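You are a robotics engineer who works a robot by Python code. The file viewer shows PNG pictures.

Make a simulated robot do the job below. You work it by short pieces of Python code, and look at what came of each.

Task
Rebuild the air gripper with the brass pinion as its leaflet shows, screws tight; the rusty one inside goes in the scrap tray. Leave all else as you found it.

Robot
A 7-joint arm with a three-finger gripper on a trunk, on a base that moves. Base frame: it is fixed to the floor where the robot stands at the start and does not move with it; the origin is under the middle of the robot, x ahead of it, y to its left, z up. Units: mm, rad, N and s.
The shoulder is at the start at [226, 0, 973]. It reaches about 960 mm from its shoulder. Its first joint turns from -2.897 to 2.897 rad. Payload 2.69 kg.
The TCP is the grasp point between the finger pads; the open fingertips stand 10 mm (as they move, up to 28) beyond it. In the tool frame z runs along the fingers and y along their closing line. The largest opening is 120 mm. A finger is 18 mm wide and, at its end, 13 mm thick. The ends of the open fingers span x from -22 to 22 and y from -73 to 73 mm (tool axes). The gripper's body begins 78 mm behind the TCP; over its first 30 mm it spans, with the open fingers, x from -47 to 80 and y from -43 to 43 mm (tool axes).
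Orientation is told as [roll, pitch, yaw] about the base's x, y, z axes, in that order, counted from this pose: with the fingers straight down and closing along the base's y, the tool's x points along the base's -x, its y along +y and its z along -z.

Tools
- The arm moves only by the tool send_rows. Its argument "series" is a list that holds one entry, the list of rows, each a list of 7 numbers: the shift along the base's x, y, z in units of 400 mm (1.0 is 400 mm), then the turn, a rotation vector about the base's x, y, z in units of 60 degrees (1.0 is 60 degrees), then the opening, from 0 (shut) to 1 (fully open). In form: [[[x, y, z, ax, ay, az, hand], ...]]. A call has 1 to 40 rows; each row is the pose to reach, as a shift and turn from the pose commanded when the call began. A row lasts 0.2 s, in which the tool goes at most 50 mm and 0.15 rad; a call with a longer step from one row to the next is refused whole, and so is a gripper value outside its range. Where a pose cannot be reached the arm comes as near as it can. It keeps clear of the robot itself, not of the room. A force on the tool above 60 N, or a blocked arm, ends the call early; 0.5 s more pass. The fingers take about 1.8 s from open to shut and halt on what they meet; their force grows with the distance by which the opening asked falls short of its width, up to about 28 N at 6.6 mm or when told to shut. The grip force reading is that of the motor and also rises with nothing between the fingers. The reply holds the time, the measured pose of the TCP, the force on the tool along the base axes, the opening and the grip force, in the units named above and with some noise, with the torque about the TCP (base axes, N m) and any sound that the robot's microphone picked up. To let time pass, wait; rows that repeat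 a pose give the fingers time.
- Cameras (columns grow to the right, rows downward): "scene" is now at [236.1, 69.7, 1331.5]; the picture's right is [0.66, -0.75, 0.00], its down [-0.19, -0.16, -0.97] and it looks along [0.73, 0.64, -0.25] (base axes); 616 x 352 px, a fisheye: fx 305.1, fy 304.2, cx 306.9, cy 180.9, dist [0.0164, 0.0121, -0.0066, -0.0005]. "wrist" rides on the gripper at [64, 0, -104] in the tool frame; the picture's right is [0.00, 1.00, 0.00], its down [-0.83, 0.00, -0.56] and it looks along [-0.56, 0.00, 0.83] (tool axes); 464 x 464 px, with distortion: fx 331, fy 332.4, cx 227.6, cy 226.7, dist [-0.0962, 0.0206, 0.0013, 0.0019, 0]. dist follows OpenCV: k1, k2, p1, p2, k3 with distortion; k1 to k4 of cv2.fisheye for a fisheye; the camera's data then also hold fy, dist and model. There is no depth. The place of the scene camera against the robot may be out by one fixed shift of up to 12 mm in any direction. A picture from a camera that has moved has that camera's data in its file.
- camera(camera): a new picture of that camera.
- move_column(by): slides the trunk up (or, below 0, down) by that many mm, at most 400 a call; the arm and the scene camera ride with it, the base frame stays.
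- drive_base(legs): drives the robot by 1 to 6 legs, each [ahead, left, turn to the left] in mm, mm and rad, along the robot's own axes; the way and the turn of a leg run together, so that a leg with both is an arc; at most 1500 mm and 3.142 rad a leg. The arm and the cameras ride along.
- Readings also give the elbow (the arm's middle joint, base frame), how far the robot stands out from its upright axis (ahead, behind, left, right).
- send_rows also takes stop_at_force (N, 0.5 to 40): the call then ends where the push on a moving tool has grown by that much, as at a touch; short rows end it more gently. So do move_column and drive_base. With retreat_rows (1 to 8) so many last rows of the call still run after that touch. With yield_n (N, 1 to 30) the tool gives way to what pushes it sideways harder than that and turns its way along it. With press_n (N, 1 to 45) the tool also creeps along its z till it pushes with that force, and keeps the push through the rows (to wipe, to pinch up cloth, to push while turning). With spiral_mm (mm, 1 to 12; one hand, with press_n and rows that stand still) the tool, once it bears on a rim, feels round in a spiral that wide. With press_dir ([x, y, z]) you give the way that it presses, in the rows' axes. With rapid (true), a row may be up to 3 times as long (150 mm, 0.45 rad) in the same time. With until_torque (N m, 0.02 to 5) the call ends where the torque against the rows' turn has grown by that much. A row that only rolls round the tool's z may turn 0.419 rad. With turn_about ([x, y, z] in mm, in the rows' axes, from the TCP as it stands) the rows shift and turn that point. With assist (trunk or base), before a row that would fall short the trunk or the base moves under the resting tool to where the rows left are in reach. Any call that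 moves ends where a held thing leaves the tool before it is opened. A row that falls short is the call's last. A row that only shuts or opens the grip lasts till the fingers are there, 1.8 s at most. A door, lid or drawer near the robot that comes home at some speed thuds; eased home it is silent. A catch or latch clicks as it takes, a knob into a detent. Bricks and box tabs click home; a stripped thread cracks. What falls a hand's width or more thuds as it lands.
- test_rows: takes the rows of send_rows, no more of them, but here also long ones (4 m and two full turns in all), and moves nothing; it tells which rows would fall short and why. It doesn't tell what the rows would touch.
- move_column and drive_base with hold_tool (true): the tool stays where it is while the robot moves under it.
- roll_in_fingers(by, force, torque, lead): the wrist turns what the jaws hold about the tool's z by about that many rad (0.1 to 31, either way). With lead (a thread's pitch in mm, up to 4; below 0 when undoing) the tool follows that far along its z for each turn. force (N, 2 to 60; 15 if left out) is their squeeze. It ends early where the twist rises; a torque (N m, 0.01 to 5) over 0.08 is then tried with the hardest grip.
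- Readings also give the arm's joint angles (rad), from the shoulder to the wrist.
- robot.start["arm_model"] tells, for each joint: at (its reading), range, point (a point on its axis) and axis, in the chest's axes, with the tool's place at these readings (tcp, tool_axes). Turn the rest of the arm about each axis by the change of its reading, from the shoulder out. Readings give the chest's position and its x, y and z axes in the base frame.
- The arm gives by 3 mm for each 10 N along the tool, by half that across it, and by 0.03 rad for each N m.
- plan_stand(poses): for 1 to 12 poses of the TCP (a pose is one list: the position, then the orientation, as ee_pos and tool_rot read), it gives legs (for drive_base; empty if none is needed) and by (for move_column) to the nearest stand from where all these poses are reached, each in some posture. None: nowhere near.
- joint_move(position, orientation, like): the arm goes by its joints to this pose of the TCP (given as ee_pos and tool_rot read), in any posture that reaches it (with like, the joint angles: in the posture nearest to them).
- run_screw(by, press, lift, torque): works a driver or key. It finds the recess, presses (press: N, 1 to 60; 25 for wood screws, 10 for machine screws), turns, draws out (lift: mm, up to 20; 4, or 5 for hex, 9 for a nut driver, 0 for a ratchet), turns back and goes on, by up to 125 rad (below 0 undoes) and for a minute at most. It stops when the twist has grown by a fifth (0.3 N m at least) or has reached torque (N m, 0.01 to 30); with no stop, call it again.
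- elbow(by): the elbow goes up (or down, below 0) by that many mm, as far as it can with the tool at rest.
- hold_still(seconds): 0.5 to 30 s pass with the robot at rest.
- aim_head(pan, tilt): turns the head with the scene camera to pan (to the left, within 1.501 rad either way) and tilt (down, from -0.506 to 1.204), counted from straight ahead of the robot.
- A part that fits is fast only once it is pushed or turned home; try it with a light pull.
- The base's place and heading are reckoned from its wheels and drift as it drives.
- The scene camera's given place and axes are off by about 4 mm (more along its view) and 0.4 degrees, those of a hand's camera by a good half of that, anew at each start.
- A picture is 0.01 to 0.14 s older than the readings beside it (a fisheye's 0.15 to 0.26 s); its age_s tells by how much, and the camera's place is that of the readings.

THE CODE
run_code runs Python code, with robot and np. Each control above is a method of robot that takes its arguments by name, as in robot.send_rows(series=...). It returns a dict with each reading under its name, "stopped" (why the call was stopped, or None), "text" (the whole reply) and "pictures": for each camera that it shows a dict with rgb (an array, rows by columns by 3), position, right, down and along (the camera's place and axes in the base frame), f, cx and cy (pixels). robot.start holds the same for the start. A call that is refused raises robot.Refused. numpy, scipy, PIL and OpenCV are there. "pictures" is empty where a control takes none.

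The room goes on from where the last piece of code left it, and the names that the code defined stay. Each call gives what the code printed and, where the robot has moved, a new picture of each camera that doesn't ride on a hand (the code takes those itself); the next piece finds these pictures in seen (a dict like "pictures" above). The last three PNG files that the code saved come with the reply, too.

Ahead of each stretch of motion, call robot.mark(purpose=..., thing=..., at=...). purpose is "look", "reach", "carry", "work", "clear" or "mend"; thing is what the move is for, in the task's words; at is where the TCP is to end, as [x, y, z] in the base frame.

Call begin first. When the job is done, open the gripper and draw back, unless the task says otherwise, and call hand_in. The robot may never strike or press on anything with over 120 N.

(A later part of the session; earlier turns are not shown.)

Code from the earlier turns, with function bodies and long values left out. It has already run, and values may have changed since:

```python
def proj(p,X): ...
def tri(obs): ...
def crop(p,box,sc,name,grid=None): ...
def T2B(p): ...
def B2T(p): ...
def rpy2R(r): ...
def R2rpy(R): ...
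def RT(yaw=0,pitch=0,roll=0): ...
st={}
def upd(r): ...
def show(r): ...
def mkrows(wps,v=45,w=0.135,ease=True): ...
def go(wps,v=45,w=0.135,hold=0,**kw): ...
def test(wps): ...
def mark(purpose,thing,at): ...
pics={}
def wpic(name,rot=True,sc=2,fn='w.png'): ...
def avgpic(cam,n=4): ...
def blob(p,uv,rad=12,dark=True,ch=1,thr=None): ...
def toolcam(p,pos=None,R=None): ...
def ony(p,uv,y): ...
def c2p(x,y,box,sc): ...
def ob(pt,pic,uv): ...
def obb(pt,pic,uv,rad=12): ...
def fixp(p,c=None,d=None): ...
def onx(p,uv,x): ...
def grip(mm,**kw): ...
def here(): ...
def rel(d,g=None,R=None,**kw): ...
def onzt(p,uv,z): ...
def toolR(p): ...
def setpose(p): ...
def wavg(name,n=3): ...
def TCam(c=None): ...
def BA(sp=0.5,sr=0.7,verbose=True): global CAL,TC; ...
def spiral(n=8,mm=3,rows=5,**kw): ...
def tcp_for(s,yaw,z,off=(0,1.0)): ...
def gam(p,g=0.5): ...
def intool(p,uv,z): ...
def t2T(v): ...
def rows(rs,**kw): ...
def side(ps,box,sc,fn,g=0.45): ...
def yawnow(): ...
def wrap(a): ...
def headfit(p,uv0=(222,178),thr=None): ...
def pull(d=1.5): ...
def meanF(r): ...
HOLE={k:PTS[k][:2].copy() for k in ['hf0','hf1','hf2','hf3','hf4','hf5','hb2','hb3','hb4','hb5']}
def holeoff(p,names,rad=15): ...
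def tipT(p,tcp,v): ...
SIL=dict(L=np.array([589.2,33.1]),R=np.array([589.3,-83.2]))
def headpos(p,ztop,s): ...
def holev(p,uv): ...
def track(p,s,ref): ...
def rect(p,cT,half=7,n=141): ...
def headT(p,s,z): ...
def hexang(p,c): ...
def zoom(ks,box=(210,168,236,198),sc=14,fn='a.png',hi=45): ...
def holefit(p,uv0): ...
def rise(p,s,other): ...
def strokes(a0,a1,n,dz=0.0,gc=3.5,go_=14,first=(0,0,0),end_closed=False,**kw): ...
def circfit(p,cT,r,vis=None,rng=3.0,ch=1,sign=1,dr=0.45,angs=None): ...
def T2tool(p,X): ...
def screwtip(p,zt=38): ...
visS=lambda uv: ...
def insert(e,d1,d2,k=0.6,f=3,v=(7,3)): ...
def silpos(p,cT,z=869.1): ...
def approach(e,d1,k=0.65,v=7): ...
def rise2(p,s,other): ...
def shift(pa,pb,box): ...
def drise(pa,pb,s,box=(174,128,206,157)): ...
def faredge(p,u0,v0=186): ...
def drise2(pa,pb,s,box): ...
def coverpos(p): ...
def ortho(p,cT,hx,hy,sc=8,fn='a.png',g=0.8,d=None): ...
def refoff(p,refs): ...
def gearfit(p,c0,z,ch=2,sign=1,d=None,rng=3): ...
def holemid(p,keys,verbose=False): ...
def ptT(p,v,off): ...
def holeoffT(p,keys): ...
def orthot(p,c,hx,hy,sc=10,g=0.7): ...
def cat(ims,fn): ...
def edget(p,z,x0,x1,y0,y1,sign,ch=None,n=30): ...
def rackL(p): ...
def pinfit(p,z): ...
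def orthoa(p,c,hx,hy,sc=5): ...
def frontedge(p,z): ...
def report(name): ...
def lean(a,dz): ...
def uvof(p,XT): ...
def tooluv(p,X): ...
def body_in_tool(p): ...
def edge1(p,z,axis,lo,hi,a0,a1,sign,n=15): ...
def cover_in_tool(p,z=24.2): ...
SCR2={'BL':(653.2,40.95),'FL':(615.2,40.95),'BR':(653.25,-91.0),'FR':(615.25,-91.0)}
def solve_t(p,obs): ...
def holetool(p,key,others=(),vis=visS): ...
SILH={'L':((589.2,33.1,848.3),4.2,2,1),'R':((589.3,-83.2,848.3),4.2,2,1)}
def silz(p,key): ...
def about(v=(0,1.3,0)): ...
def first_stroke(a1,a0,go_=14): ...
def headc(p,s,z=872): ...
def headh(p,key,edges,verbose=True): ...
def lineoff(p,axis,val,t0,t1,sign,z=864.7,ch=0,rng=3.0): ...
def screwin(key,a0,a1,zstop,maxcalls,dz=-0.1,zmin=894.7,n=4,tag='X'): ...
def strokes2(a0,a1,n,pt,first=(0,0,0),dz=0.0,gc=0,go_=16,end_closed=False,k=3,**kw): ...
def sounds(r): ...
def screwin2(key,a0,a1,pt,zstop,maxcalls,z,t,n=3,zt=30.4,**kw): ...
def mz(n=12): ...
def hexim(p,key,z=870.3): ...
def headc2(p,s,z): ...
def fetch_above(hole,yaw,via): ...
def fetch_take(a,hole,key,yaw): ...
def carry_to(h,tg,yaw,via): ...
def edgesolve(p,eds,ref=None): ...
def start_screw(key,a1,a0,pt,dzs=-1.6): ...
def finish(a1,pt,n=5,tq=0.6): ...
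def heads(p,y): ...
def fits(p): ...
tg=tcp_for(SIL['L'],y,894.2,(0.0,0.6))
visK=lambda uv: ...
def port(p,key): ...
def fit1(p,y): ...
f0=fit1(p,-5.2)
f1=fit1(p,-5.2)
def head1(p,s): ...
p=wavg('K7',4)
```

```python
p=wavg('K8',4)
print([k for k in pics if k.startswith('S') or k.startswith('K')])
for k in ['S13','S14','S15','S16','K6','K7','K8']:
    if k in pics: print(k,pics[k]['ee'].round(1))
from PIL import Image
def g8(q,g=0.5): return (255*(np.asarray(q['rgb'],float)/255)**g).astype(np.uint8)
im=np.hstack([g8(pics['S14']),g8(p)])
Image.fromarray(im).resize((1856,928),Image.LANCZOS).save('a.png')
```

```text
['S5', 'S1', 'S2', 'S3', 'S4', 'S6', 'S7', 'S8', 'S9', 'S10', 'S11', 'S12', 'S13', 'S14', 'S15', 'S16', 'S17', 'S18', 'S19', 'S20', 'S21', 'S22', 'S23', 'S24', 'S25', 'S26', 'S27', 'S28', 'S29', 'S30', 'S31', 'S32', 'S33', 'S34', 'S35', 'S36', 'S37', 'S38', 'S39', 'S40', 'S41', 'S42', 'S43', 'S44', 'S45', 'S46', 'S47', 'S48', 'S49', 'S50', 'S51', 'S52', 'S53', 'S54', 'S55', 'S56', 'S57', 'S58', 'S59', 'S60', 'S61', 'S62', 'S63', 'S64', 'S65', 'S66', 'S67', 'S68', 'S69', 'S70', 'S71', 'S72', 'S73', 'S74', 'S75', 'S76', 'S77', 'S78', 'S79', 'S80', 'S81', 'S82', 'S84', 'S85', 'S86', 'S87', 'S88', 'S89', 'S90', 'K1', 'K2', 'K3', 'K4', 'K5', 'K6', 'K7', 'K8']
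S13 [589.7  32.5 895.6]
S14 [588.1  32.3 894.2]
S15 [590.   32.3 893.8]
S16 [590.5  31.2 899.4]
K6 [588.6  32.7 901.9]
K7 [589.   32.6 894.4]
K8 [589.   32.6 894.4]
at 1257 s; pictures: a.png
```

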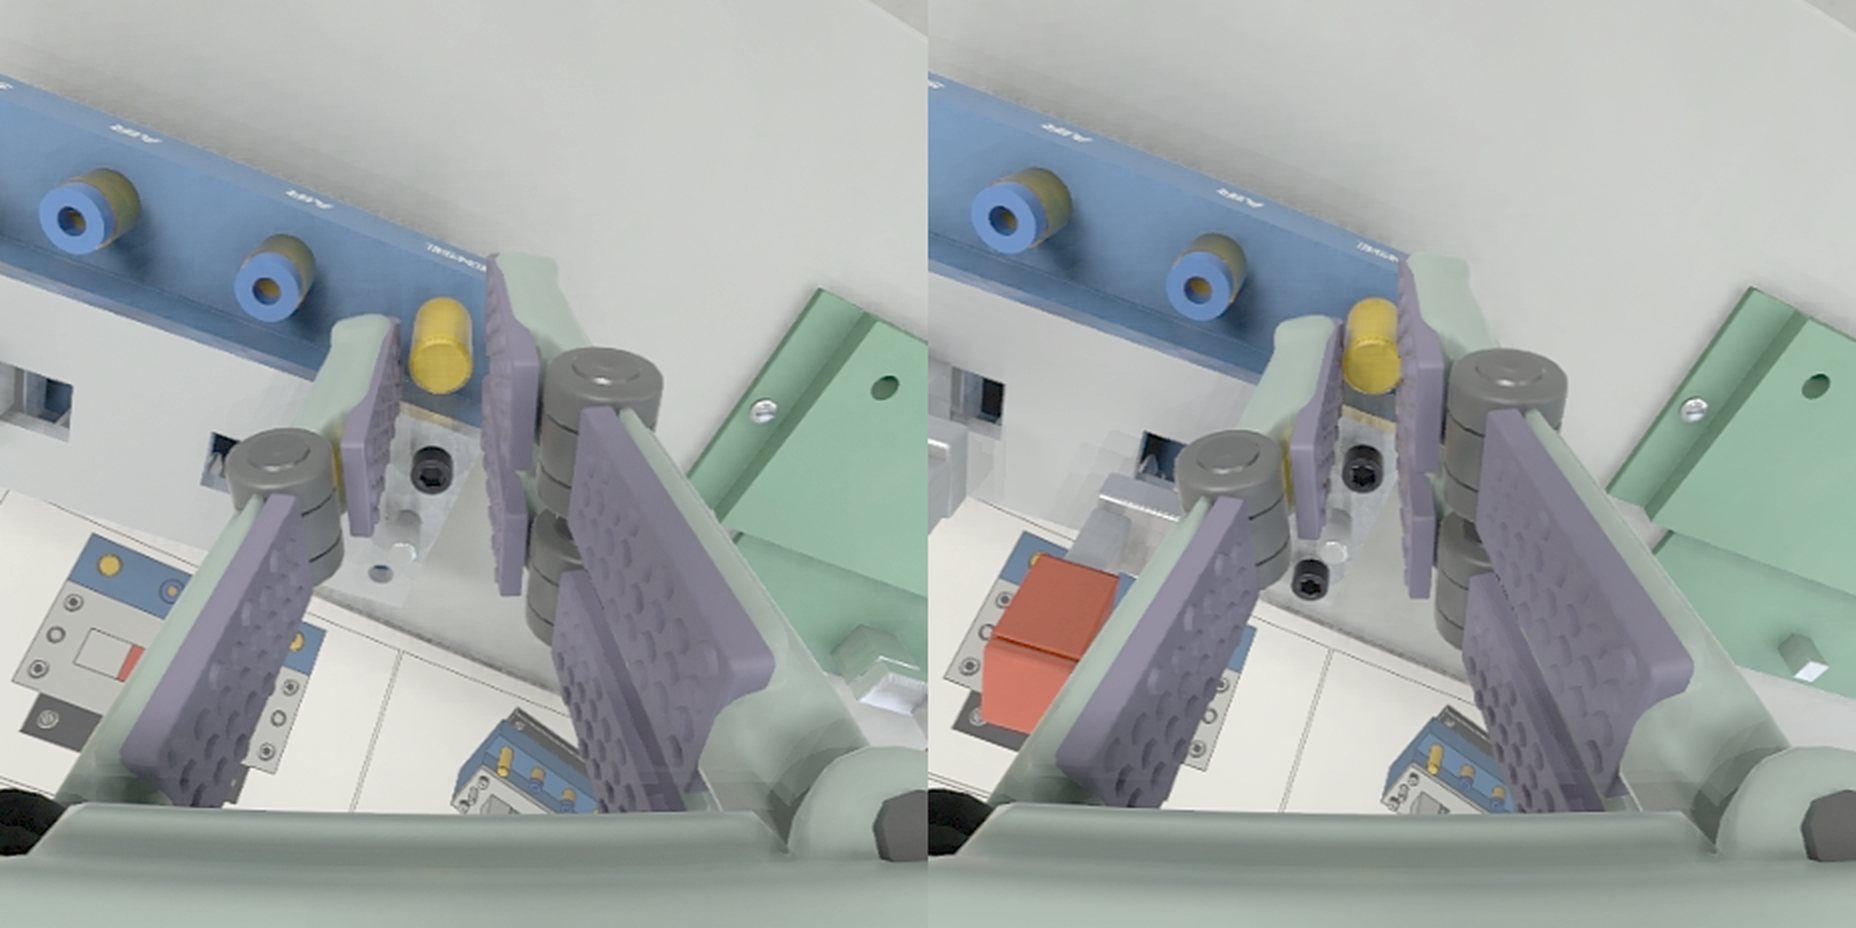

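```python
mark('work','left silencer',here()+[0,0,-1])
r=go([(here()+[0,0,-4.5],None,None)],v=3,stop_at_force=12)
p=wavg('K9',3)
side([pics['S14'],pics['K8'],p],(160,110,290,260),5,'a.png')
```

```text
t 1258.3 T [589.2  32.4 892.9] rpy [-0.    -0.01   0.384] F [-0.4 -0.5 12.6] M [ 0.05 -0.07  0.06] w 11.9 g 13.4 stop None
   > joints allow a turn about the tool's z of: [1.222, -2.443]
   > heard: snap
   q [-1.227, 1.763, 1.389, 2.255, 1.318, 1.585, 1.716] elb [ 375.  324. 1110.]
at 1258 s; pictures: scene, a.png
```

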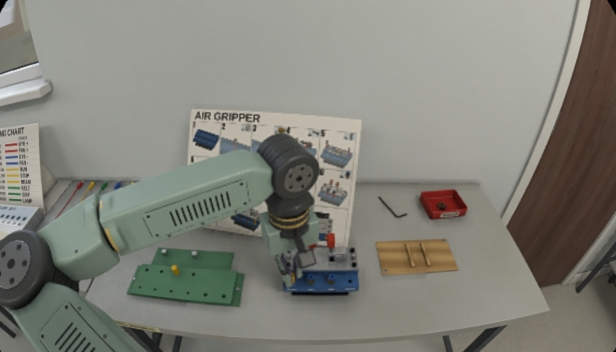

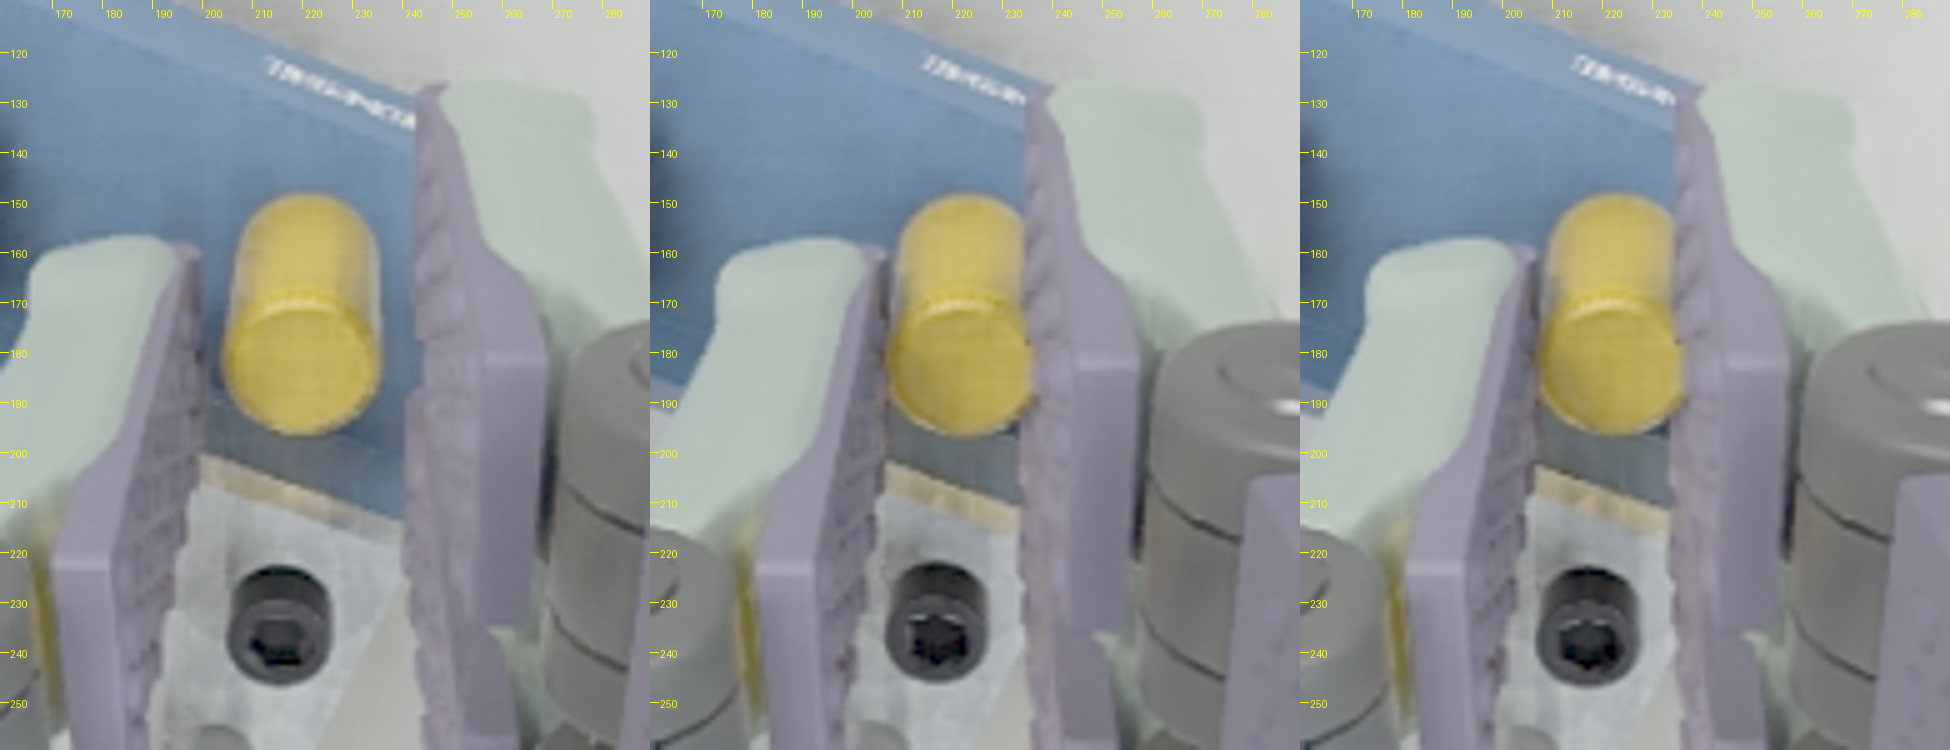

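```python
r=pull(5.7); show(r)
```

```text
pull: rose 1.3 ['mean force: [1.95, 0.57, 0.41]'] None
t 1259.2 T [589.1  32.  894.2] rpy [-0.001 -0.006  0.385] F [ 2.   0.3 -0.2] M [ 0.   -0.09  0.02] w 11.9 g 13.3 stop None
   > mean force: [1.95, 0.57, 0.41]
   > joints allow a turn about the tool's z of: [1.222, -2.269]
   > heard: pop
   q [-1.227, 1.765, 1.384, 2.253, 1.309, 1.588, 1.717] elb [ 375.  324. 1110.]
at 1259 s; pictures: scene
```

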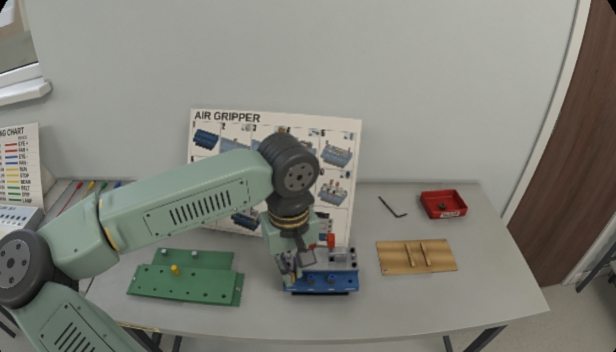

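```python
p=wavg('K10',4)
side([pics['K8'],pics['K9'],p],(160,110,290,260),5,'a.png')
def shift(a,b,box):
    import cv2
    x0,y0,x1,y1=box
    A=cv2.cvtColor(np.asarray(a['rgb']).astype(np.float32),cv2.COLOR_RGB2GRAY)
    B=cv2.cvtColor(np.asarray(b['rgb']).astype(np.float32),cv2.COLOR_RGB2GRAY)
    T=A[y0:y1,x0:x1]; W=np.array([[1,0,x0],[0,1,y0]],np.float32)
    try:
        cc,W=cv2.findTransformECC(T,B,W,cv2.MOTION_TRANSLATION,(3,100,1e-6),None,1)
    except Exception as e: return None
    return np.round([W[0,2]-x0,W[1,2]-y0,cc],2)
for k in ['K9','K10','S14','S15','S13']:
    print(k,'sil',shift(pics['K8'],pics[k],(210,144,232,200)),'screw',shift(pics['K8'],pics[k],(205,218,230,250)),'fit',shift(pics['K8'],pics[k],(115,112,162,165)),'fit2',shift(pics['K8'],pics[k],(18,80,75,130)))
```

```text
K9 sil [ 0.08 -0.14  0.99] screw [0.28 0.96 0.99] fit [-0.37  0.83  0.99] fit2 [-1.41  0.72  0.99]
K10 sil [-0.01 -0.16  1.  ] screw [0.3  0.29 0.99] fit [0.48 0.75 0.99] fit2 [0.54 0.99 0.99]
S14 sil [-2.86  0.26  0.9 ] screw [-1.5   0.72  0.98] fit [-1.6   0.55  0.99] fit2 [-1.69  0.51  0.99]
S15 sil [ 0.35 -0.32  0.99] screw [0.65 0.62 0.99] fit [0.7  0.52 0.99] fit2 [0.54 0.45 0.99]
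S13 sil [-1.86 -2.1   0.81] screw [ 0.64 -2.78  0.97] fit [ 1.33 -2.79  0.98] fit2 [ 2.33 -2.56  0.99]
at 1259 s; pictures: a.png
```

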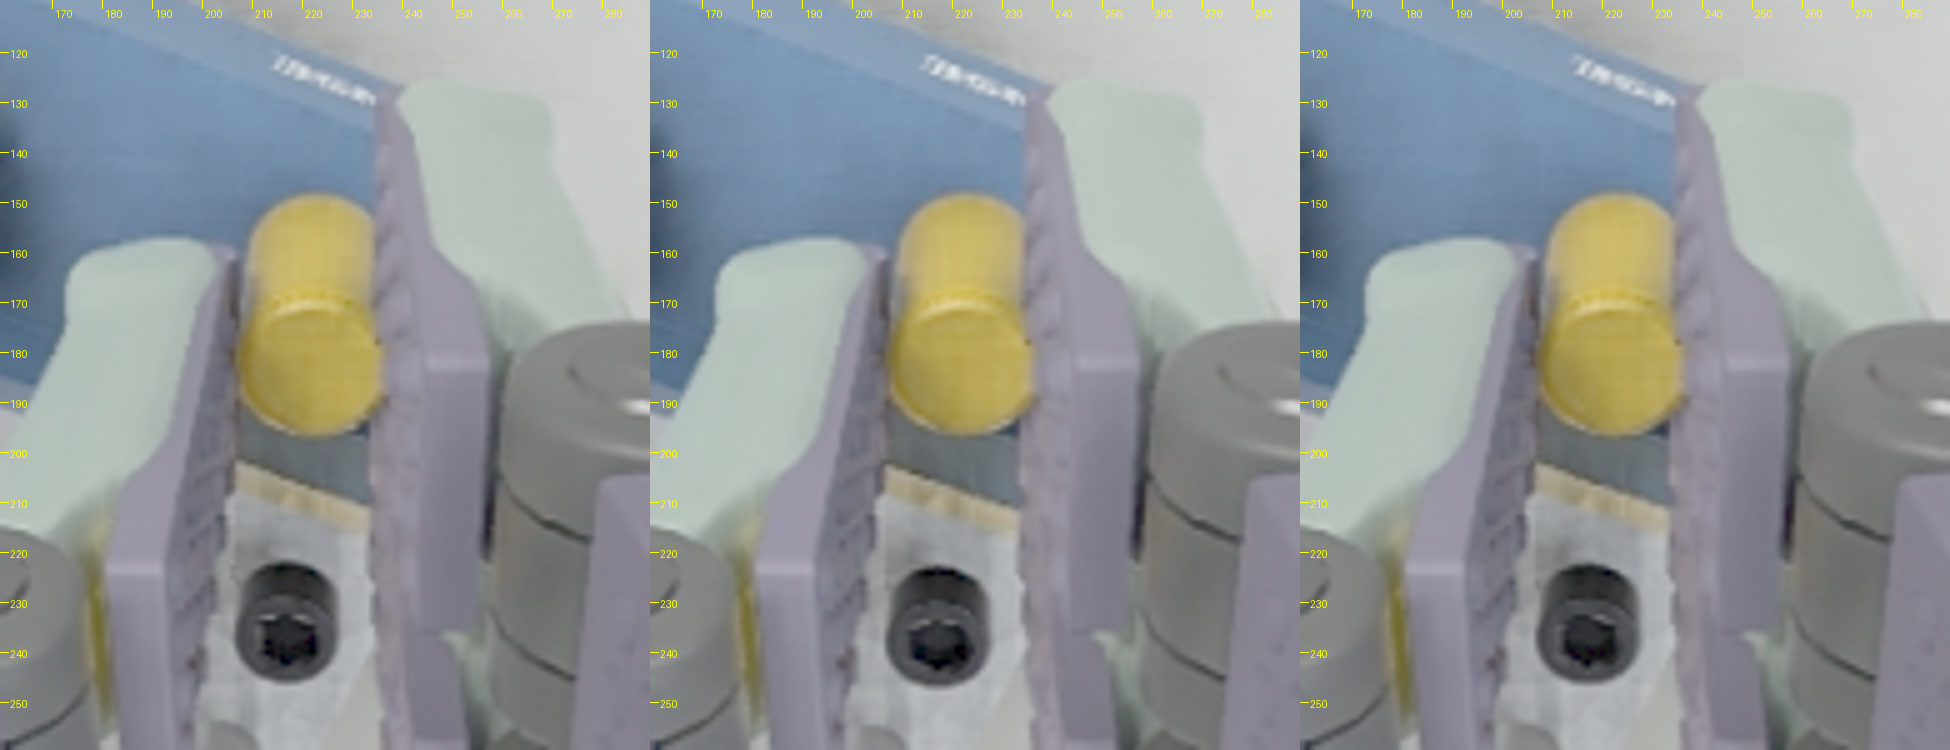

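```python
mark('mend','left silencer',here()+[0,0,7.5])
r=go([(here()+[0,0,7.5],None,None)],v=4)
p=wavg('K11',4)
e=port(p,'L'); e6=port(pics['K6'],'L')
print('sil',shift(pics['K6'],p,(210,144,232,200)),'screw',shift(pics['K6'],p,(205,210,230,242)),'fit',shift(pics['K6'],p,(118,108,165,160)))
side([pics['K6'],p],(160,110,290,260),5,'a.png')
```

```text
t 1260.4 T [588.   33.3 902.1] rpy [ 0.001 -0.002  0.385] F [-0.   0.5  0.2] M [ 0.02 -0.01  0.03] w 11.9 g 12.7 stop None
   > joints allow a turn about the tool's z of: [1.222, -2.094]
   q [-1.225, 1.772, 1.367, 2.244, 1.288, 1.6, 1.721] elb [ 374.  324. 1115.]
plain [ 0.42  0.16 53.49] 0.04 n 3 shift [ 0.09  0.38 -1.4 ] 0.73 port in tool [-1.05  0.14 54.89]
plain [ 0.44  0.78 54.29] 0.1 n 3 shift [-0.05 -0.59 -0.29] 0.7 port in tool [-0.52  0.71 54.58]
sil [-0.29  0.11  0.96] screw [-0.28  1.27  0.99] fit [-0.51  1.33  0.99]
at 1260 s; pictures: scene, a.png
```

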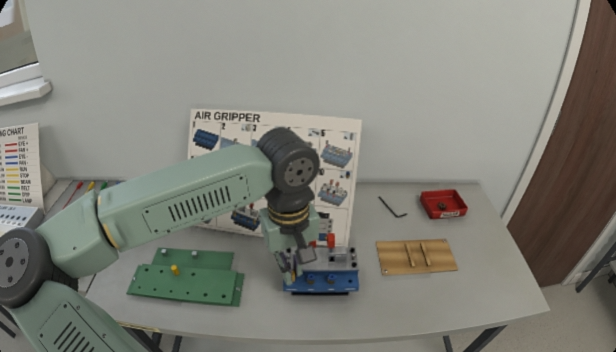

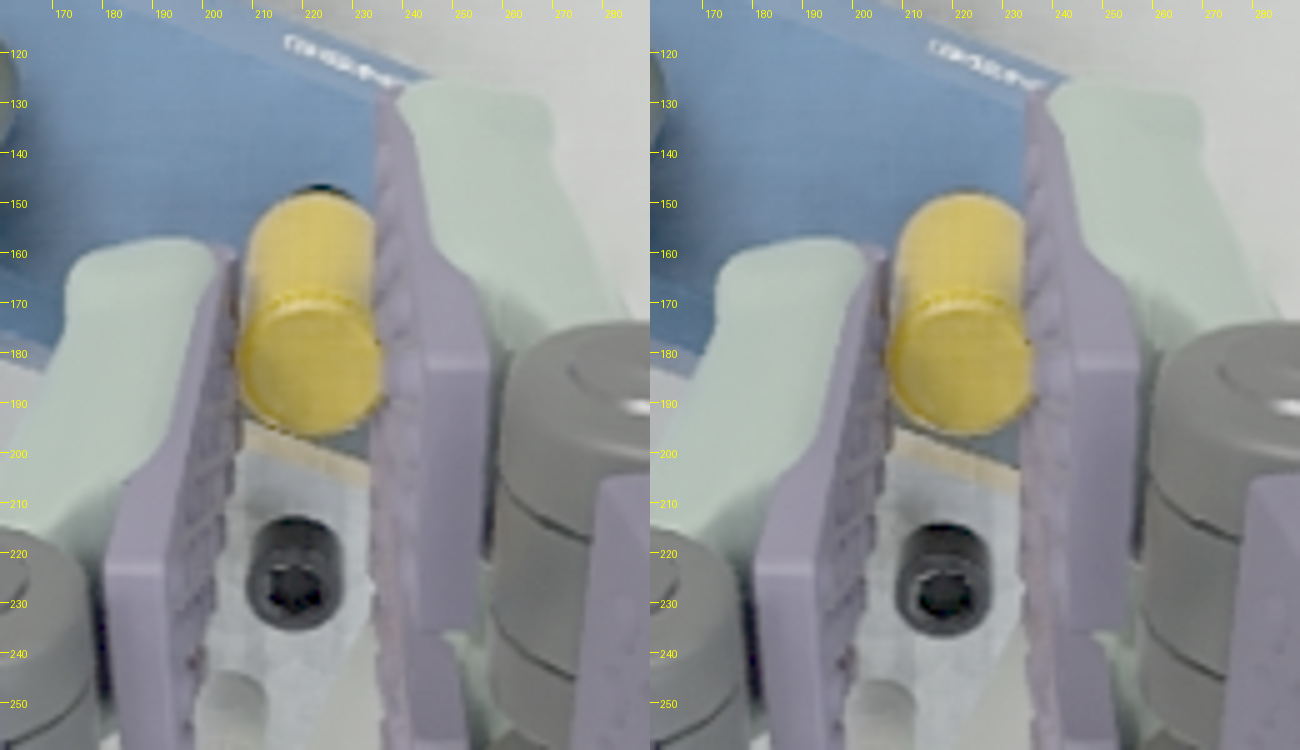

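```python
mark('work','left silencer',[589.2,32.6,893.5])
r=go([(here()+[0,0,-8.5],None,None)],v=3,stop_at_force=4)
if here()[2]<896:
    r=go([(here()+[0,0,-4.7],None,None)],v=1.6,hold=2)
p=wavg('K12',4)
for k in ['K9','K10','K12','S15']:
    print(k,'sil',shift(pics['K8'],pics[k],(210,144,232,200)),'screw',shift(pics['K8'],pics[k],(205,218,230,250)),'fit',shift(pics['K8'],pics[k],(115,112,162,165)),'fit2',shift(pics['K8'],pics[k],(18,80,75,130)))
```

```text
t 1261.6 T [587.9  33.4 894.8] rpy [ 0.003 -0.004  0.385] F [0.1 0.9 2. ] M [ 0.02 -0.02 -0.01] w 11.9 g 13.3 stop None
   > joints allow a turn about the tool's z of: [1.222, -2.269]
   q [-1.225, 1.763, 1.386, 2.25, 1.309, 1.59, 1.719] elb [ 376.  325. 1112.]
t 1263.1 T [589.1  32.5 892.7] rpy [ 0.002 -0.011  0.386] F [-0.1  0.6 12.6] M [ 0.1  -0.08  0.04] w 11.9 g 13.0 stop None
   > mean force: [0.34, 0.23, 12.85]
   > joints allow a turn about the tool's z of: [1.222, -2.443]
   > heard: snap
   q [-1.225, 1.763, 1.389, 2.253, 1.316, 1.587, 1.716] elb [ 377.  324. 1111.]
K9 sil [ 0.08 -0.14  0.99] screw [0.28 0.96 0.99] fit [-0.37  0.83  0.99] fit2 [-1.41  0.72  0.99]
K10 sil [-0.01 -0.16  1.  ] screw [0.3  0.29 0.99] fit [0.48 0.75 0.99] fit2 [0.54 0.99 0.99]
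K12 sil [ 0.12 -0.12  0.99] screw [0.62 0.87 0.99] fit [0.14 0.72 0.99] fit2 [-0.91  0.63  0.99]
S15 sil [ 0.35 -0.32  0.99] screw [0.65 0.62 0.99] fit [0.7  0.52 0.99] fit2 [0.54 0.45 0.99]
at 1263 s; pictures: scene
```

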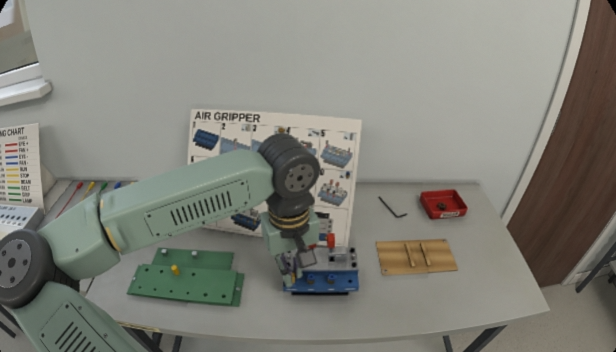

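```python
mark('clear','left silencer',[589,32.6,908])
r=grip(22)
p=wavg('K13',4)
side([pics['S14'],p],(160,110,290,260),5,'a.png')
```

```text
t 1264.3 T [589.4  33.2 893.5] rpy [ 0.    -0.011  0.386] F [-1.4  0.7  2.9] M [-0.07 -0.06  0.  ] w 21.6 g 0.1 stop None
   > mean force: [-0.56, -0.58, 2.6]
   > joints allow a turn about the tool's z of: [1.222, -2.443]
   q [-1.227, 1.765, 1.386, 2.253, 1.314, 1.587, 1.716] elb [ 375.  325. 1113.]
at 1264 s; pictures: scene, a.png
```

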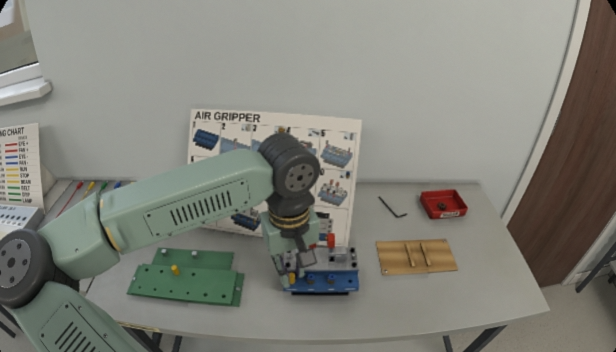

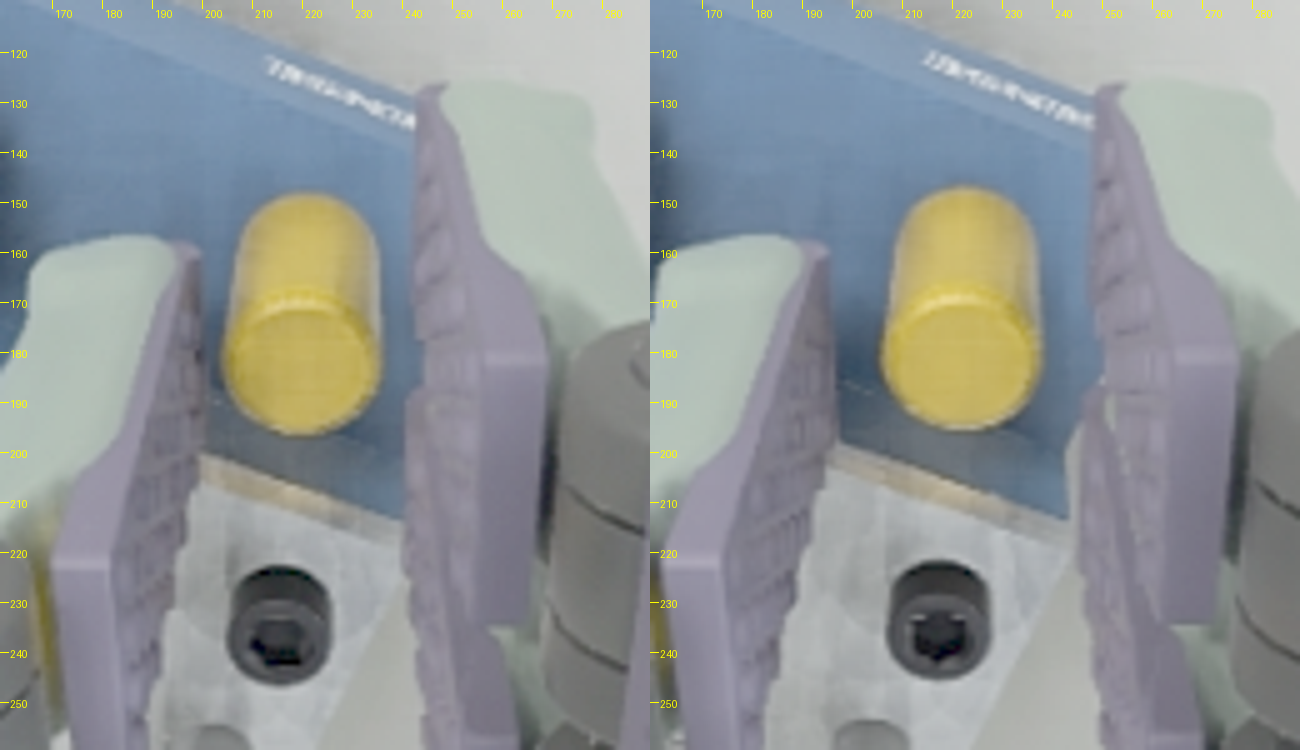

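```python
for k in ['S29','S30','S31','S32','K1','K2','K3','K4','K5']: print(k,pics[k]['ee'].round(1))
im=np.hstack([g8(pics['S30']),g8(pics['K13'])])
Image.fromarray(im).resize((1856,928),Image.LANCZOS).save('a.png')
```

```text
S29 [615.4  40.8 897.6]
S30 [589.8 -84.2 912.4]
S31 [587.7 -83.8 894.2]
S32 [587.8 -84.5 900.4]
K1 [618.3 253.1 869.8]
K2 [617.8 255.4 855.7]
K3 [617.7 255.4 855.6]
K4 [618.7 255.3 871.7]
K5 [588.4  31.8 918.8]
at 1264 s; pictures: a.png
```

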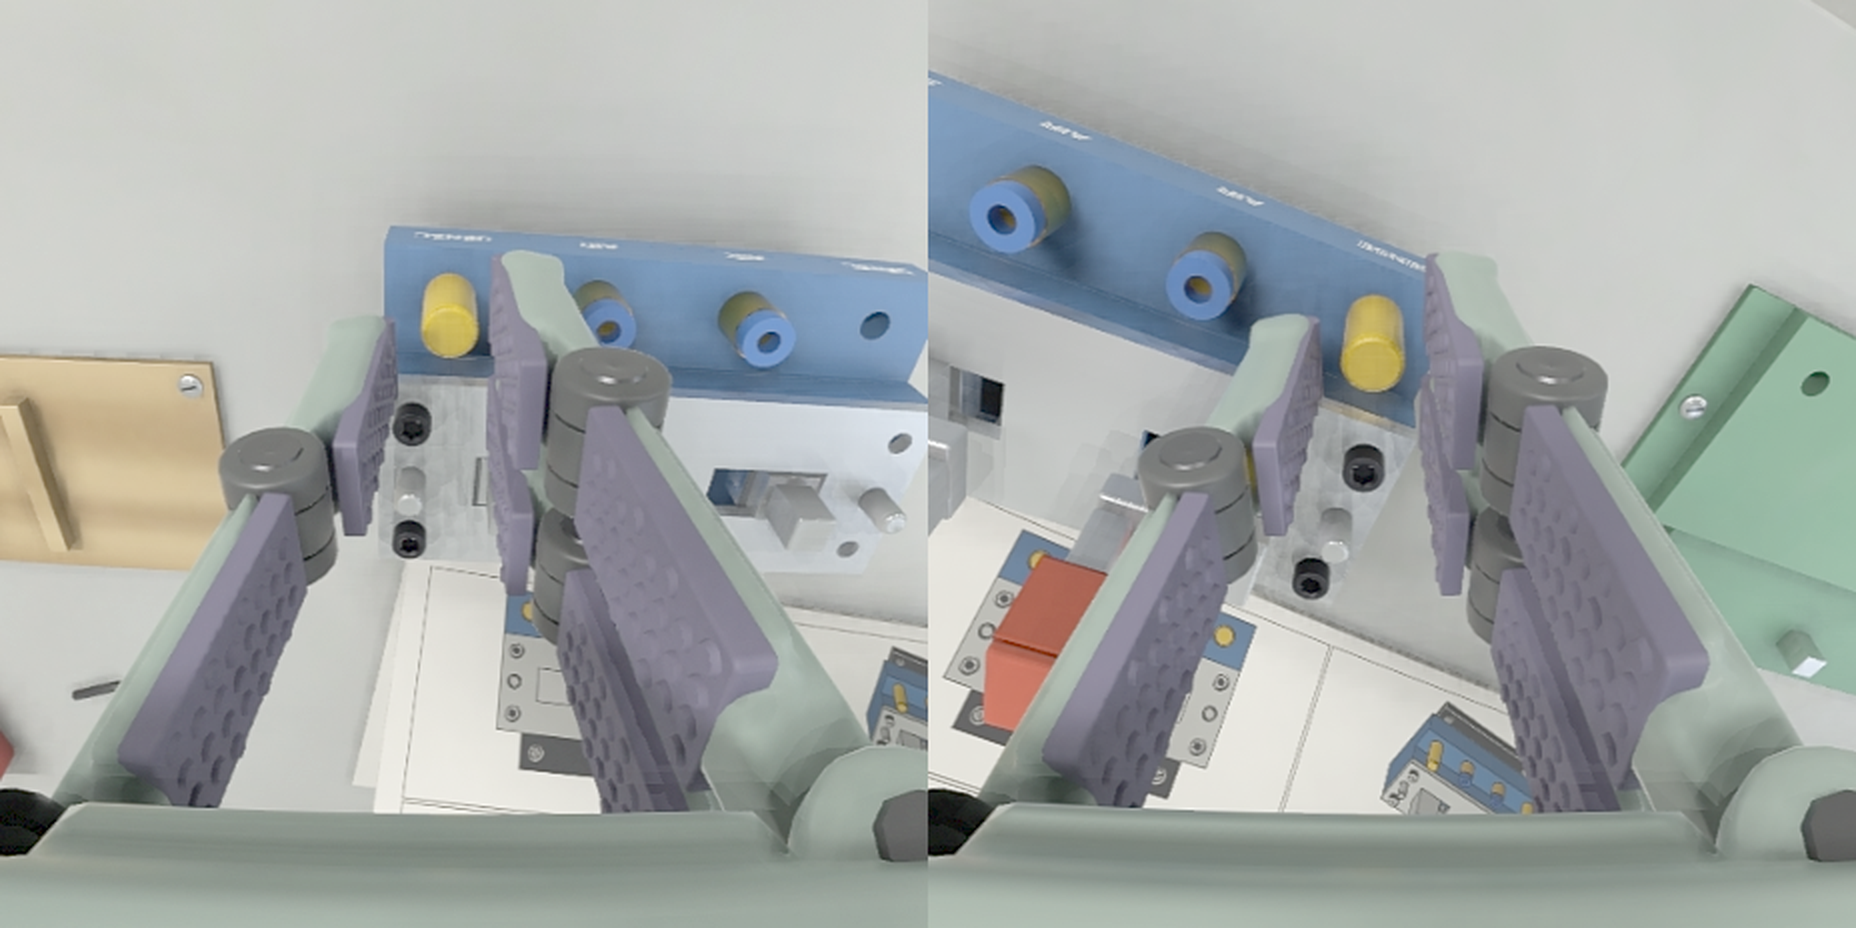

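```python
a=ortho(pics['K13'],(598,35,864.7),35,35,sc=12,fn=None,g=0.6)
b=ortho(pics['S30'],(598,-75,864.7),35,35,sc=12,fn=None,g=0.6)
o=Image.new('RGB',(a.width*2,a.height)); o.paste(a,(0,0)); o.paste(b,(a.width,0)); o.save('a.png')
for k,c,z in (('K2',HOLE['hb2'],832.3),('K3',HOLE['hb2'],832.3),('K13',SIL['L'],869.1),('S14',SIL['L'],869.1),('S31',SIL['R'],869.1)):
    st_R=st['R']
    print(k,[np.round(x,2) for x in silpos(pics[k],c,z)])
```

```text
K2 [array([ 0.62,  0.87, 24.07]), array([616.99, 255.85, 831.8 ]), np.float64(0.3)]
K3 [array([ 0.31,  0.64, 24.02]), array([617.31, 255.77, 831.8 ]), np.float64(0.44)]
K13 [array([ 1.04,  0.75, 24.61]), array([588.16,  33.1 , 868.6 ]), np.float64(0.2)]
S14 [array([-0.16, -0.27, 25.9 ]), array([588.24,  32.14, 868.6 ]), np.float64(0.23)]
S31 [array([-0.55,  3.96, 25.65]), array([587.86, -80.16, 868.6 ]), np.float64(0.23)]
at 1264 s; pictures: a.png
```

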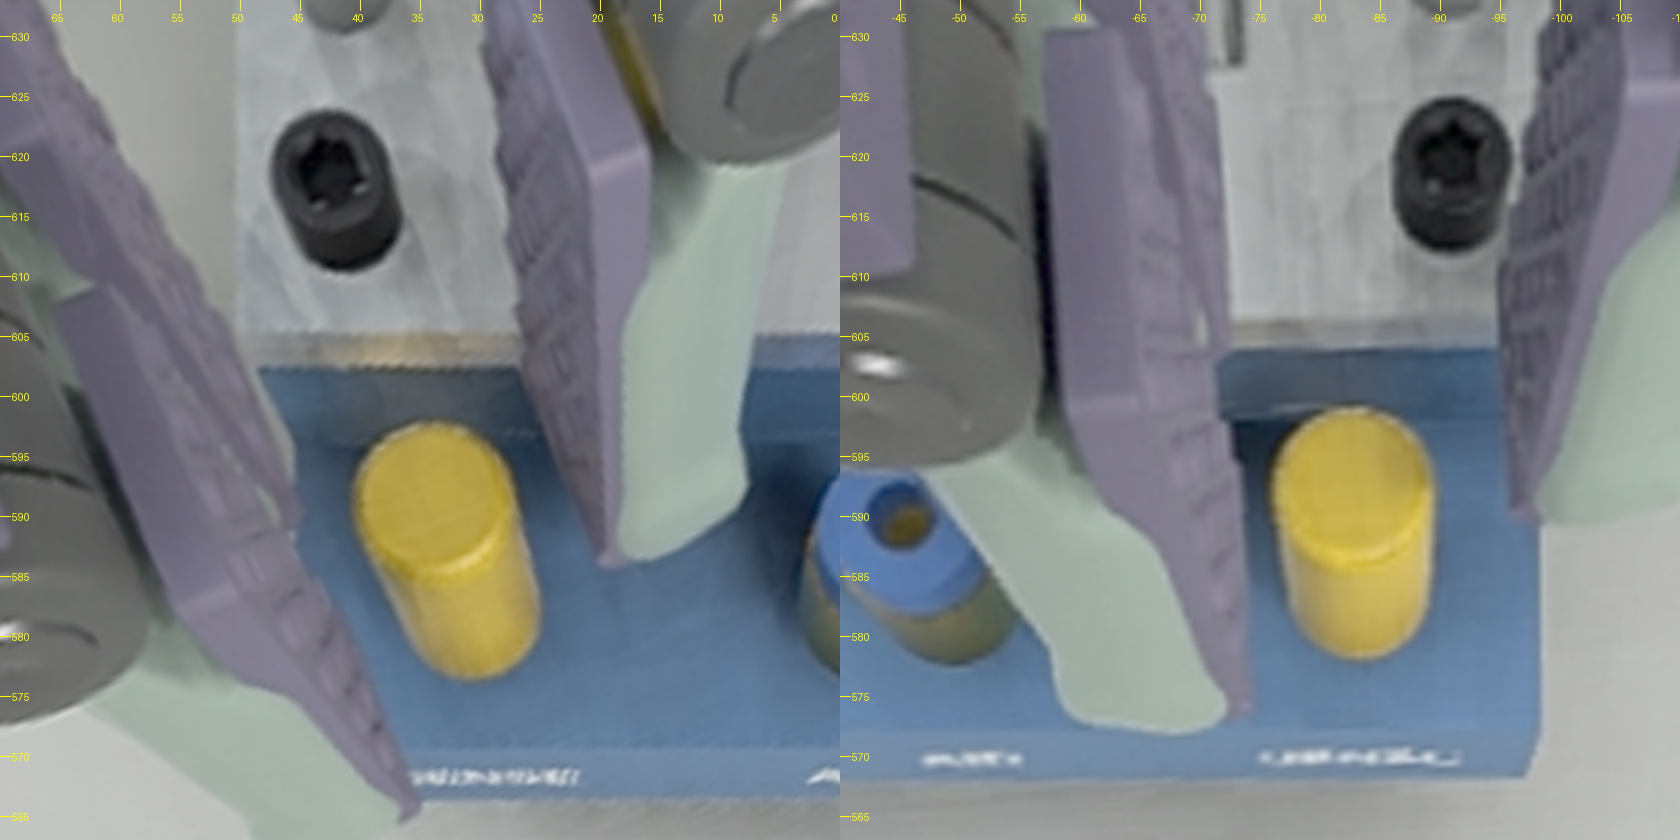

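```python
y=np.radians(29)
tg=tcp_for(HOLE['hb3'],y,857.6,(0,0.6)); h=here()
wps=[(h+[0,0,18],None,None),(np.array([592,70,914.]),RT(np.radians(24)),None),(np.array([612,250,900.]),RT(y),None),(np.r_[tg[:2],884],RT(y),None),(np.r_[tg[:2],875],RT(y),None)]
print(tg); test(wps)
```

```text
[618.42 293.9  857.6 ]
every row is in reach
at 1264 s; pictures: scene
```

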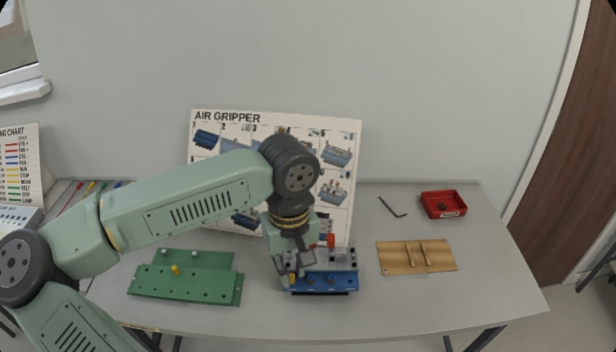

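```python
mark('reach','right silencer',tg)
r=go(wps,v=[7,25,45,30,9])
p=wavg('K14',4)
e,c,sc=silpos(p,HOLE['hb3'],832.3); print(e.round(2),c.round(2),sc)
print('K1',[np.round(x,2) for x in silpos(pics['K1'],HOLE['hb2'],832.3)])
Image.fromarray(g8(p)).resize((928,928),Image.LANCZOS).save('a.png')
```

```text
t 1268.0 T [616.1 292.1 869.9] rpy [0.    0.008 0.505] F [ 0.  -0.3  0.1] M [ 0.01  0.02 -0.02] w 21.6 g 0.1 stop None
   > joints allow a turn about the tool's z of: [0.524, -4.887]
   q [-1.552, 1.651, 1.461, 1.84, 1.457, 1.662, 2.347] elb [ 266.  362. 1068.]
[-1.45  2.61 37.63] [617.17 295.46 831.8 ] 0.44722744409656245
K1 [array([-0.73,  2.13, 37.88]), array([617.31, 255.53, 831.8 ]), np.float64(0.33)]
at 1268 s; pictures: scene, a.png
```

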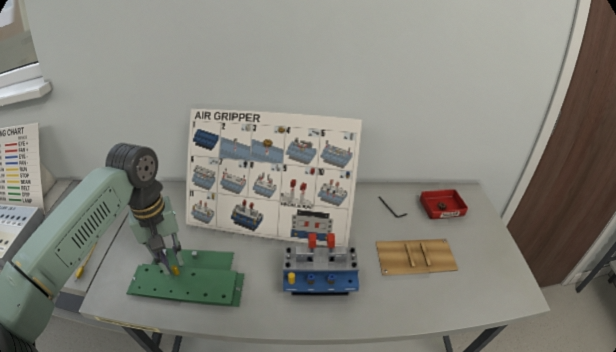

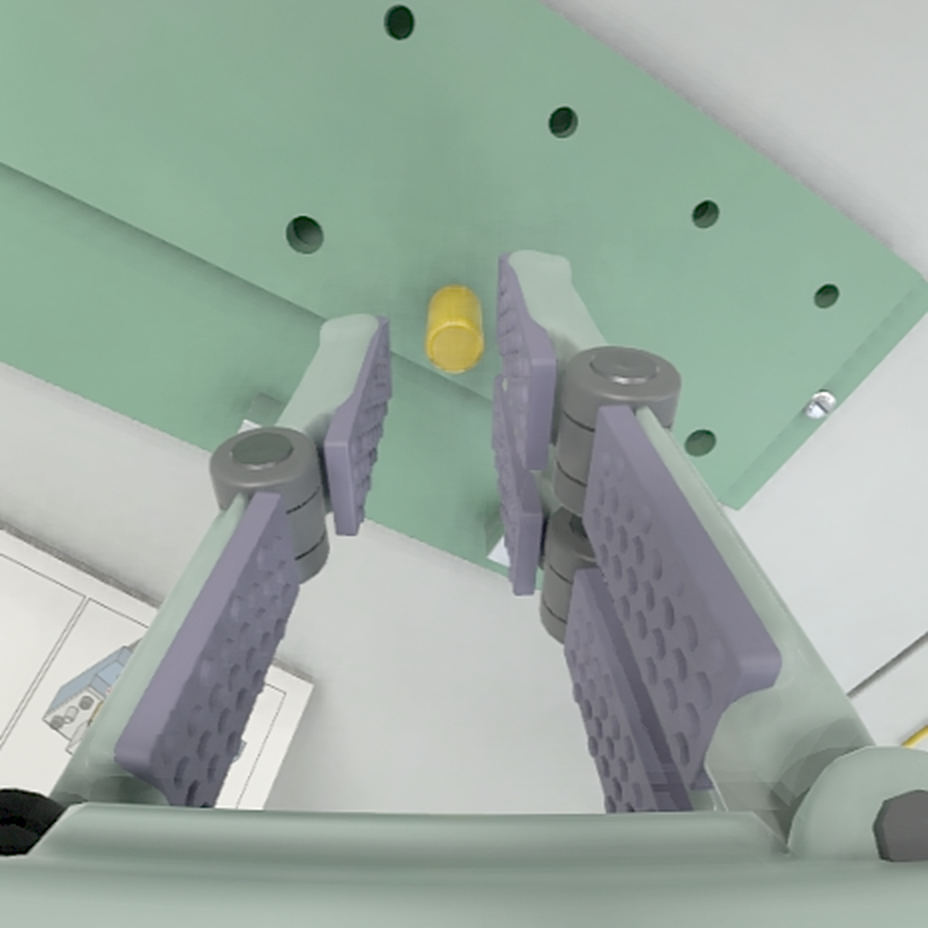

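```python
r=approach((-1.0,1.6),12.6,k=1.0,v=6)
p=wavg('K15',4)
print([np.round(x,2) for x in silpos(p,HOLE['hb3'],832.3)])
print('vs K2',shift(pics['K2'],p,(203,144,243,200)))
side([pics['K2'],p],(160,110,290,260),5,'a.png')
```

```text
t 1269.3 T [618.4 295.  857.6] rpy [0.    0.008 0.505] F [ 0.7 -0.4 -0.8] M [0.01 0.01 0.  ] w 21.6 g 0.1 stop None
   > joints allow a turn about the tool's z of: [0.524, -5.411]
   q [-1.552, 1.637, 1.48, 1.838, 1.477, 1.648, 2.354] elb [ 263.  363. 1067.]
[array([ 0.32,  1.05, 25.59]), array([617.41, 295.46, 831.8 ]), np.float64(0.39)]
vs K2 [ 0.63 -0.98  0.97]
at 1269 s; pictures: scene, a.png
```

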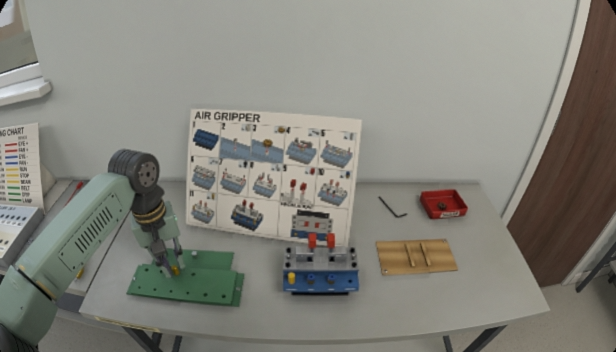

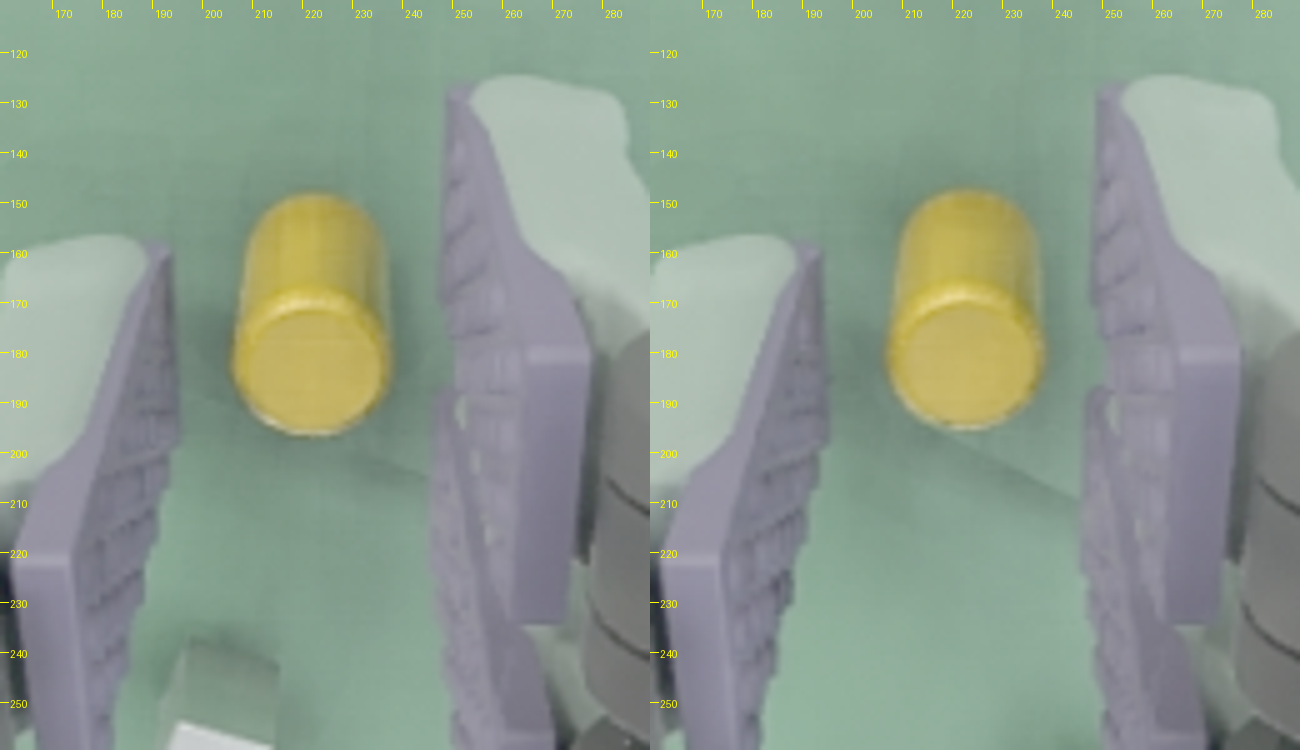

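```python
r=grip(7.5)
p=wavg('K16',3); print('vs K3',shift(pics['K3'],p,(210,144,232,200)))
if 11<r['gripper_width']<13:
    mark('carry','right silencer',[589.3,-83.5,894.5])
    r=go([(here()+[0,0,15],None,None)],v=5)
    p=wavg('K17',3); print('vs K4',shift(pics['K4'],p,(210,144,232,200)),'vs K8',shift(pics['K8'],p,(210,144,232,200)))
    side([pics['K4'],pics['K16'],p],(160,110,290,260),5,'a.png')
```

```text
t 1270.4 T [618.3 295.1 857.4] rpy [0.    0.008 0.505] F [-0.1  0.3 -0.3] M [0.   0.   0.03] w 11.7 g 12.9 stop None
   > mean force: [0.16, -0.11, -0.02]
   > joints allow a turn about the tool's z of: [0.524, -5.411]
   q [-1.553, 1.637, 1.48, 1.838, 1.477, 1.648, 2.353] elb [ 263.  363. 1067.]
vs K3 [ 0.07 -0.43  0.93]
t 1271.9 T [618.2 295.5 872.3] rpy [0.    0.008 0.505] F [-0.1 -0.1  1.3] M [ 0.   -0.02 -0.03] w 11.2 g 12.4 stop None
   > joints allow a turn about the tool's z of: [0.524, -4.712]
   q [-1.552, 1.655, 1.457, 1.831, 1.452, 1.665, 2.356] elb [ 264.  362. 1075.]
vs K4 [0.04 0.13 0.97] vs K8 [-0.08 -0.26  0.73]
at 1272 s; pictures: scene, a.png
```

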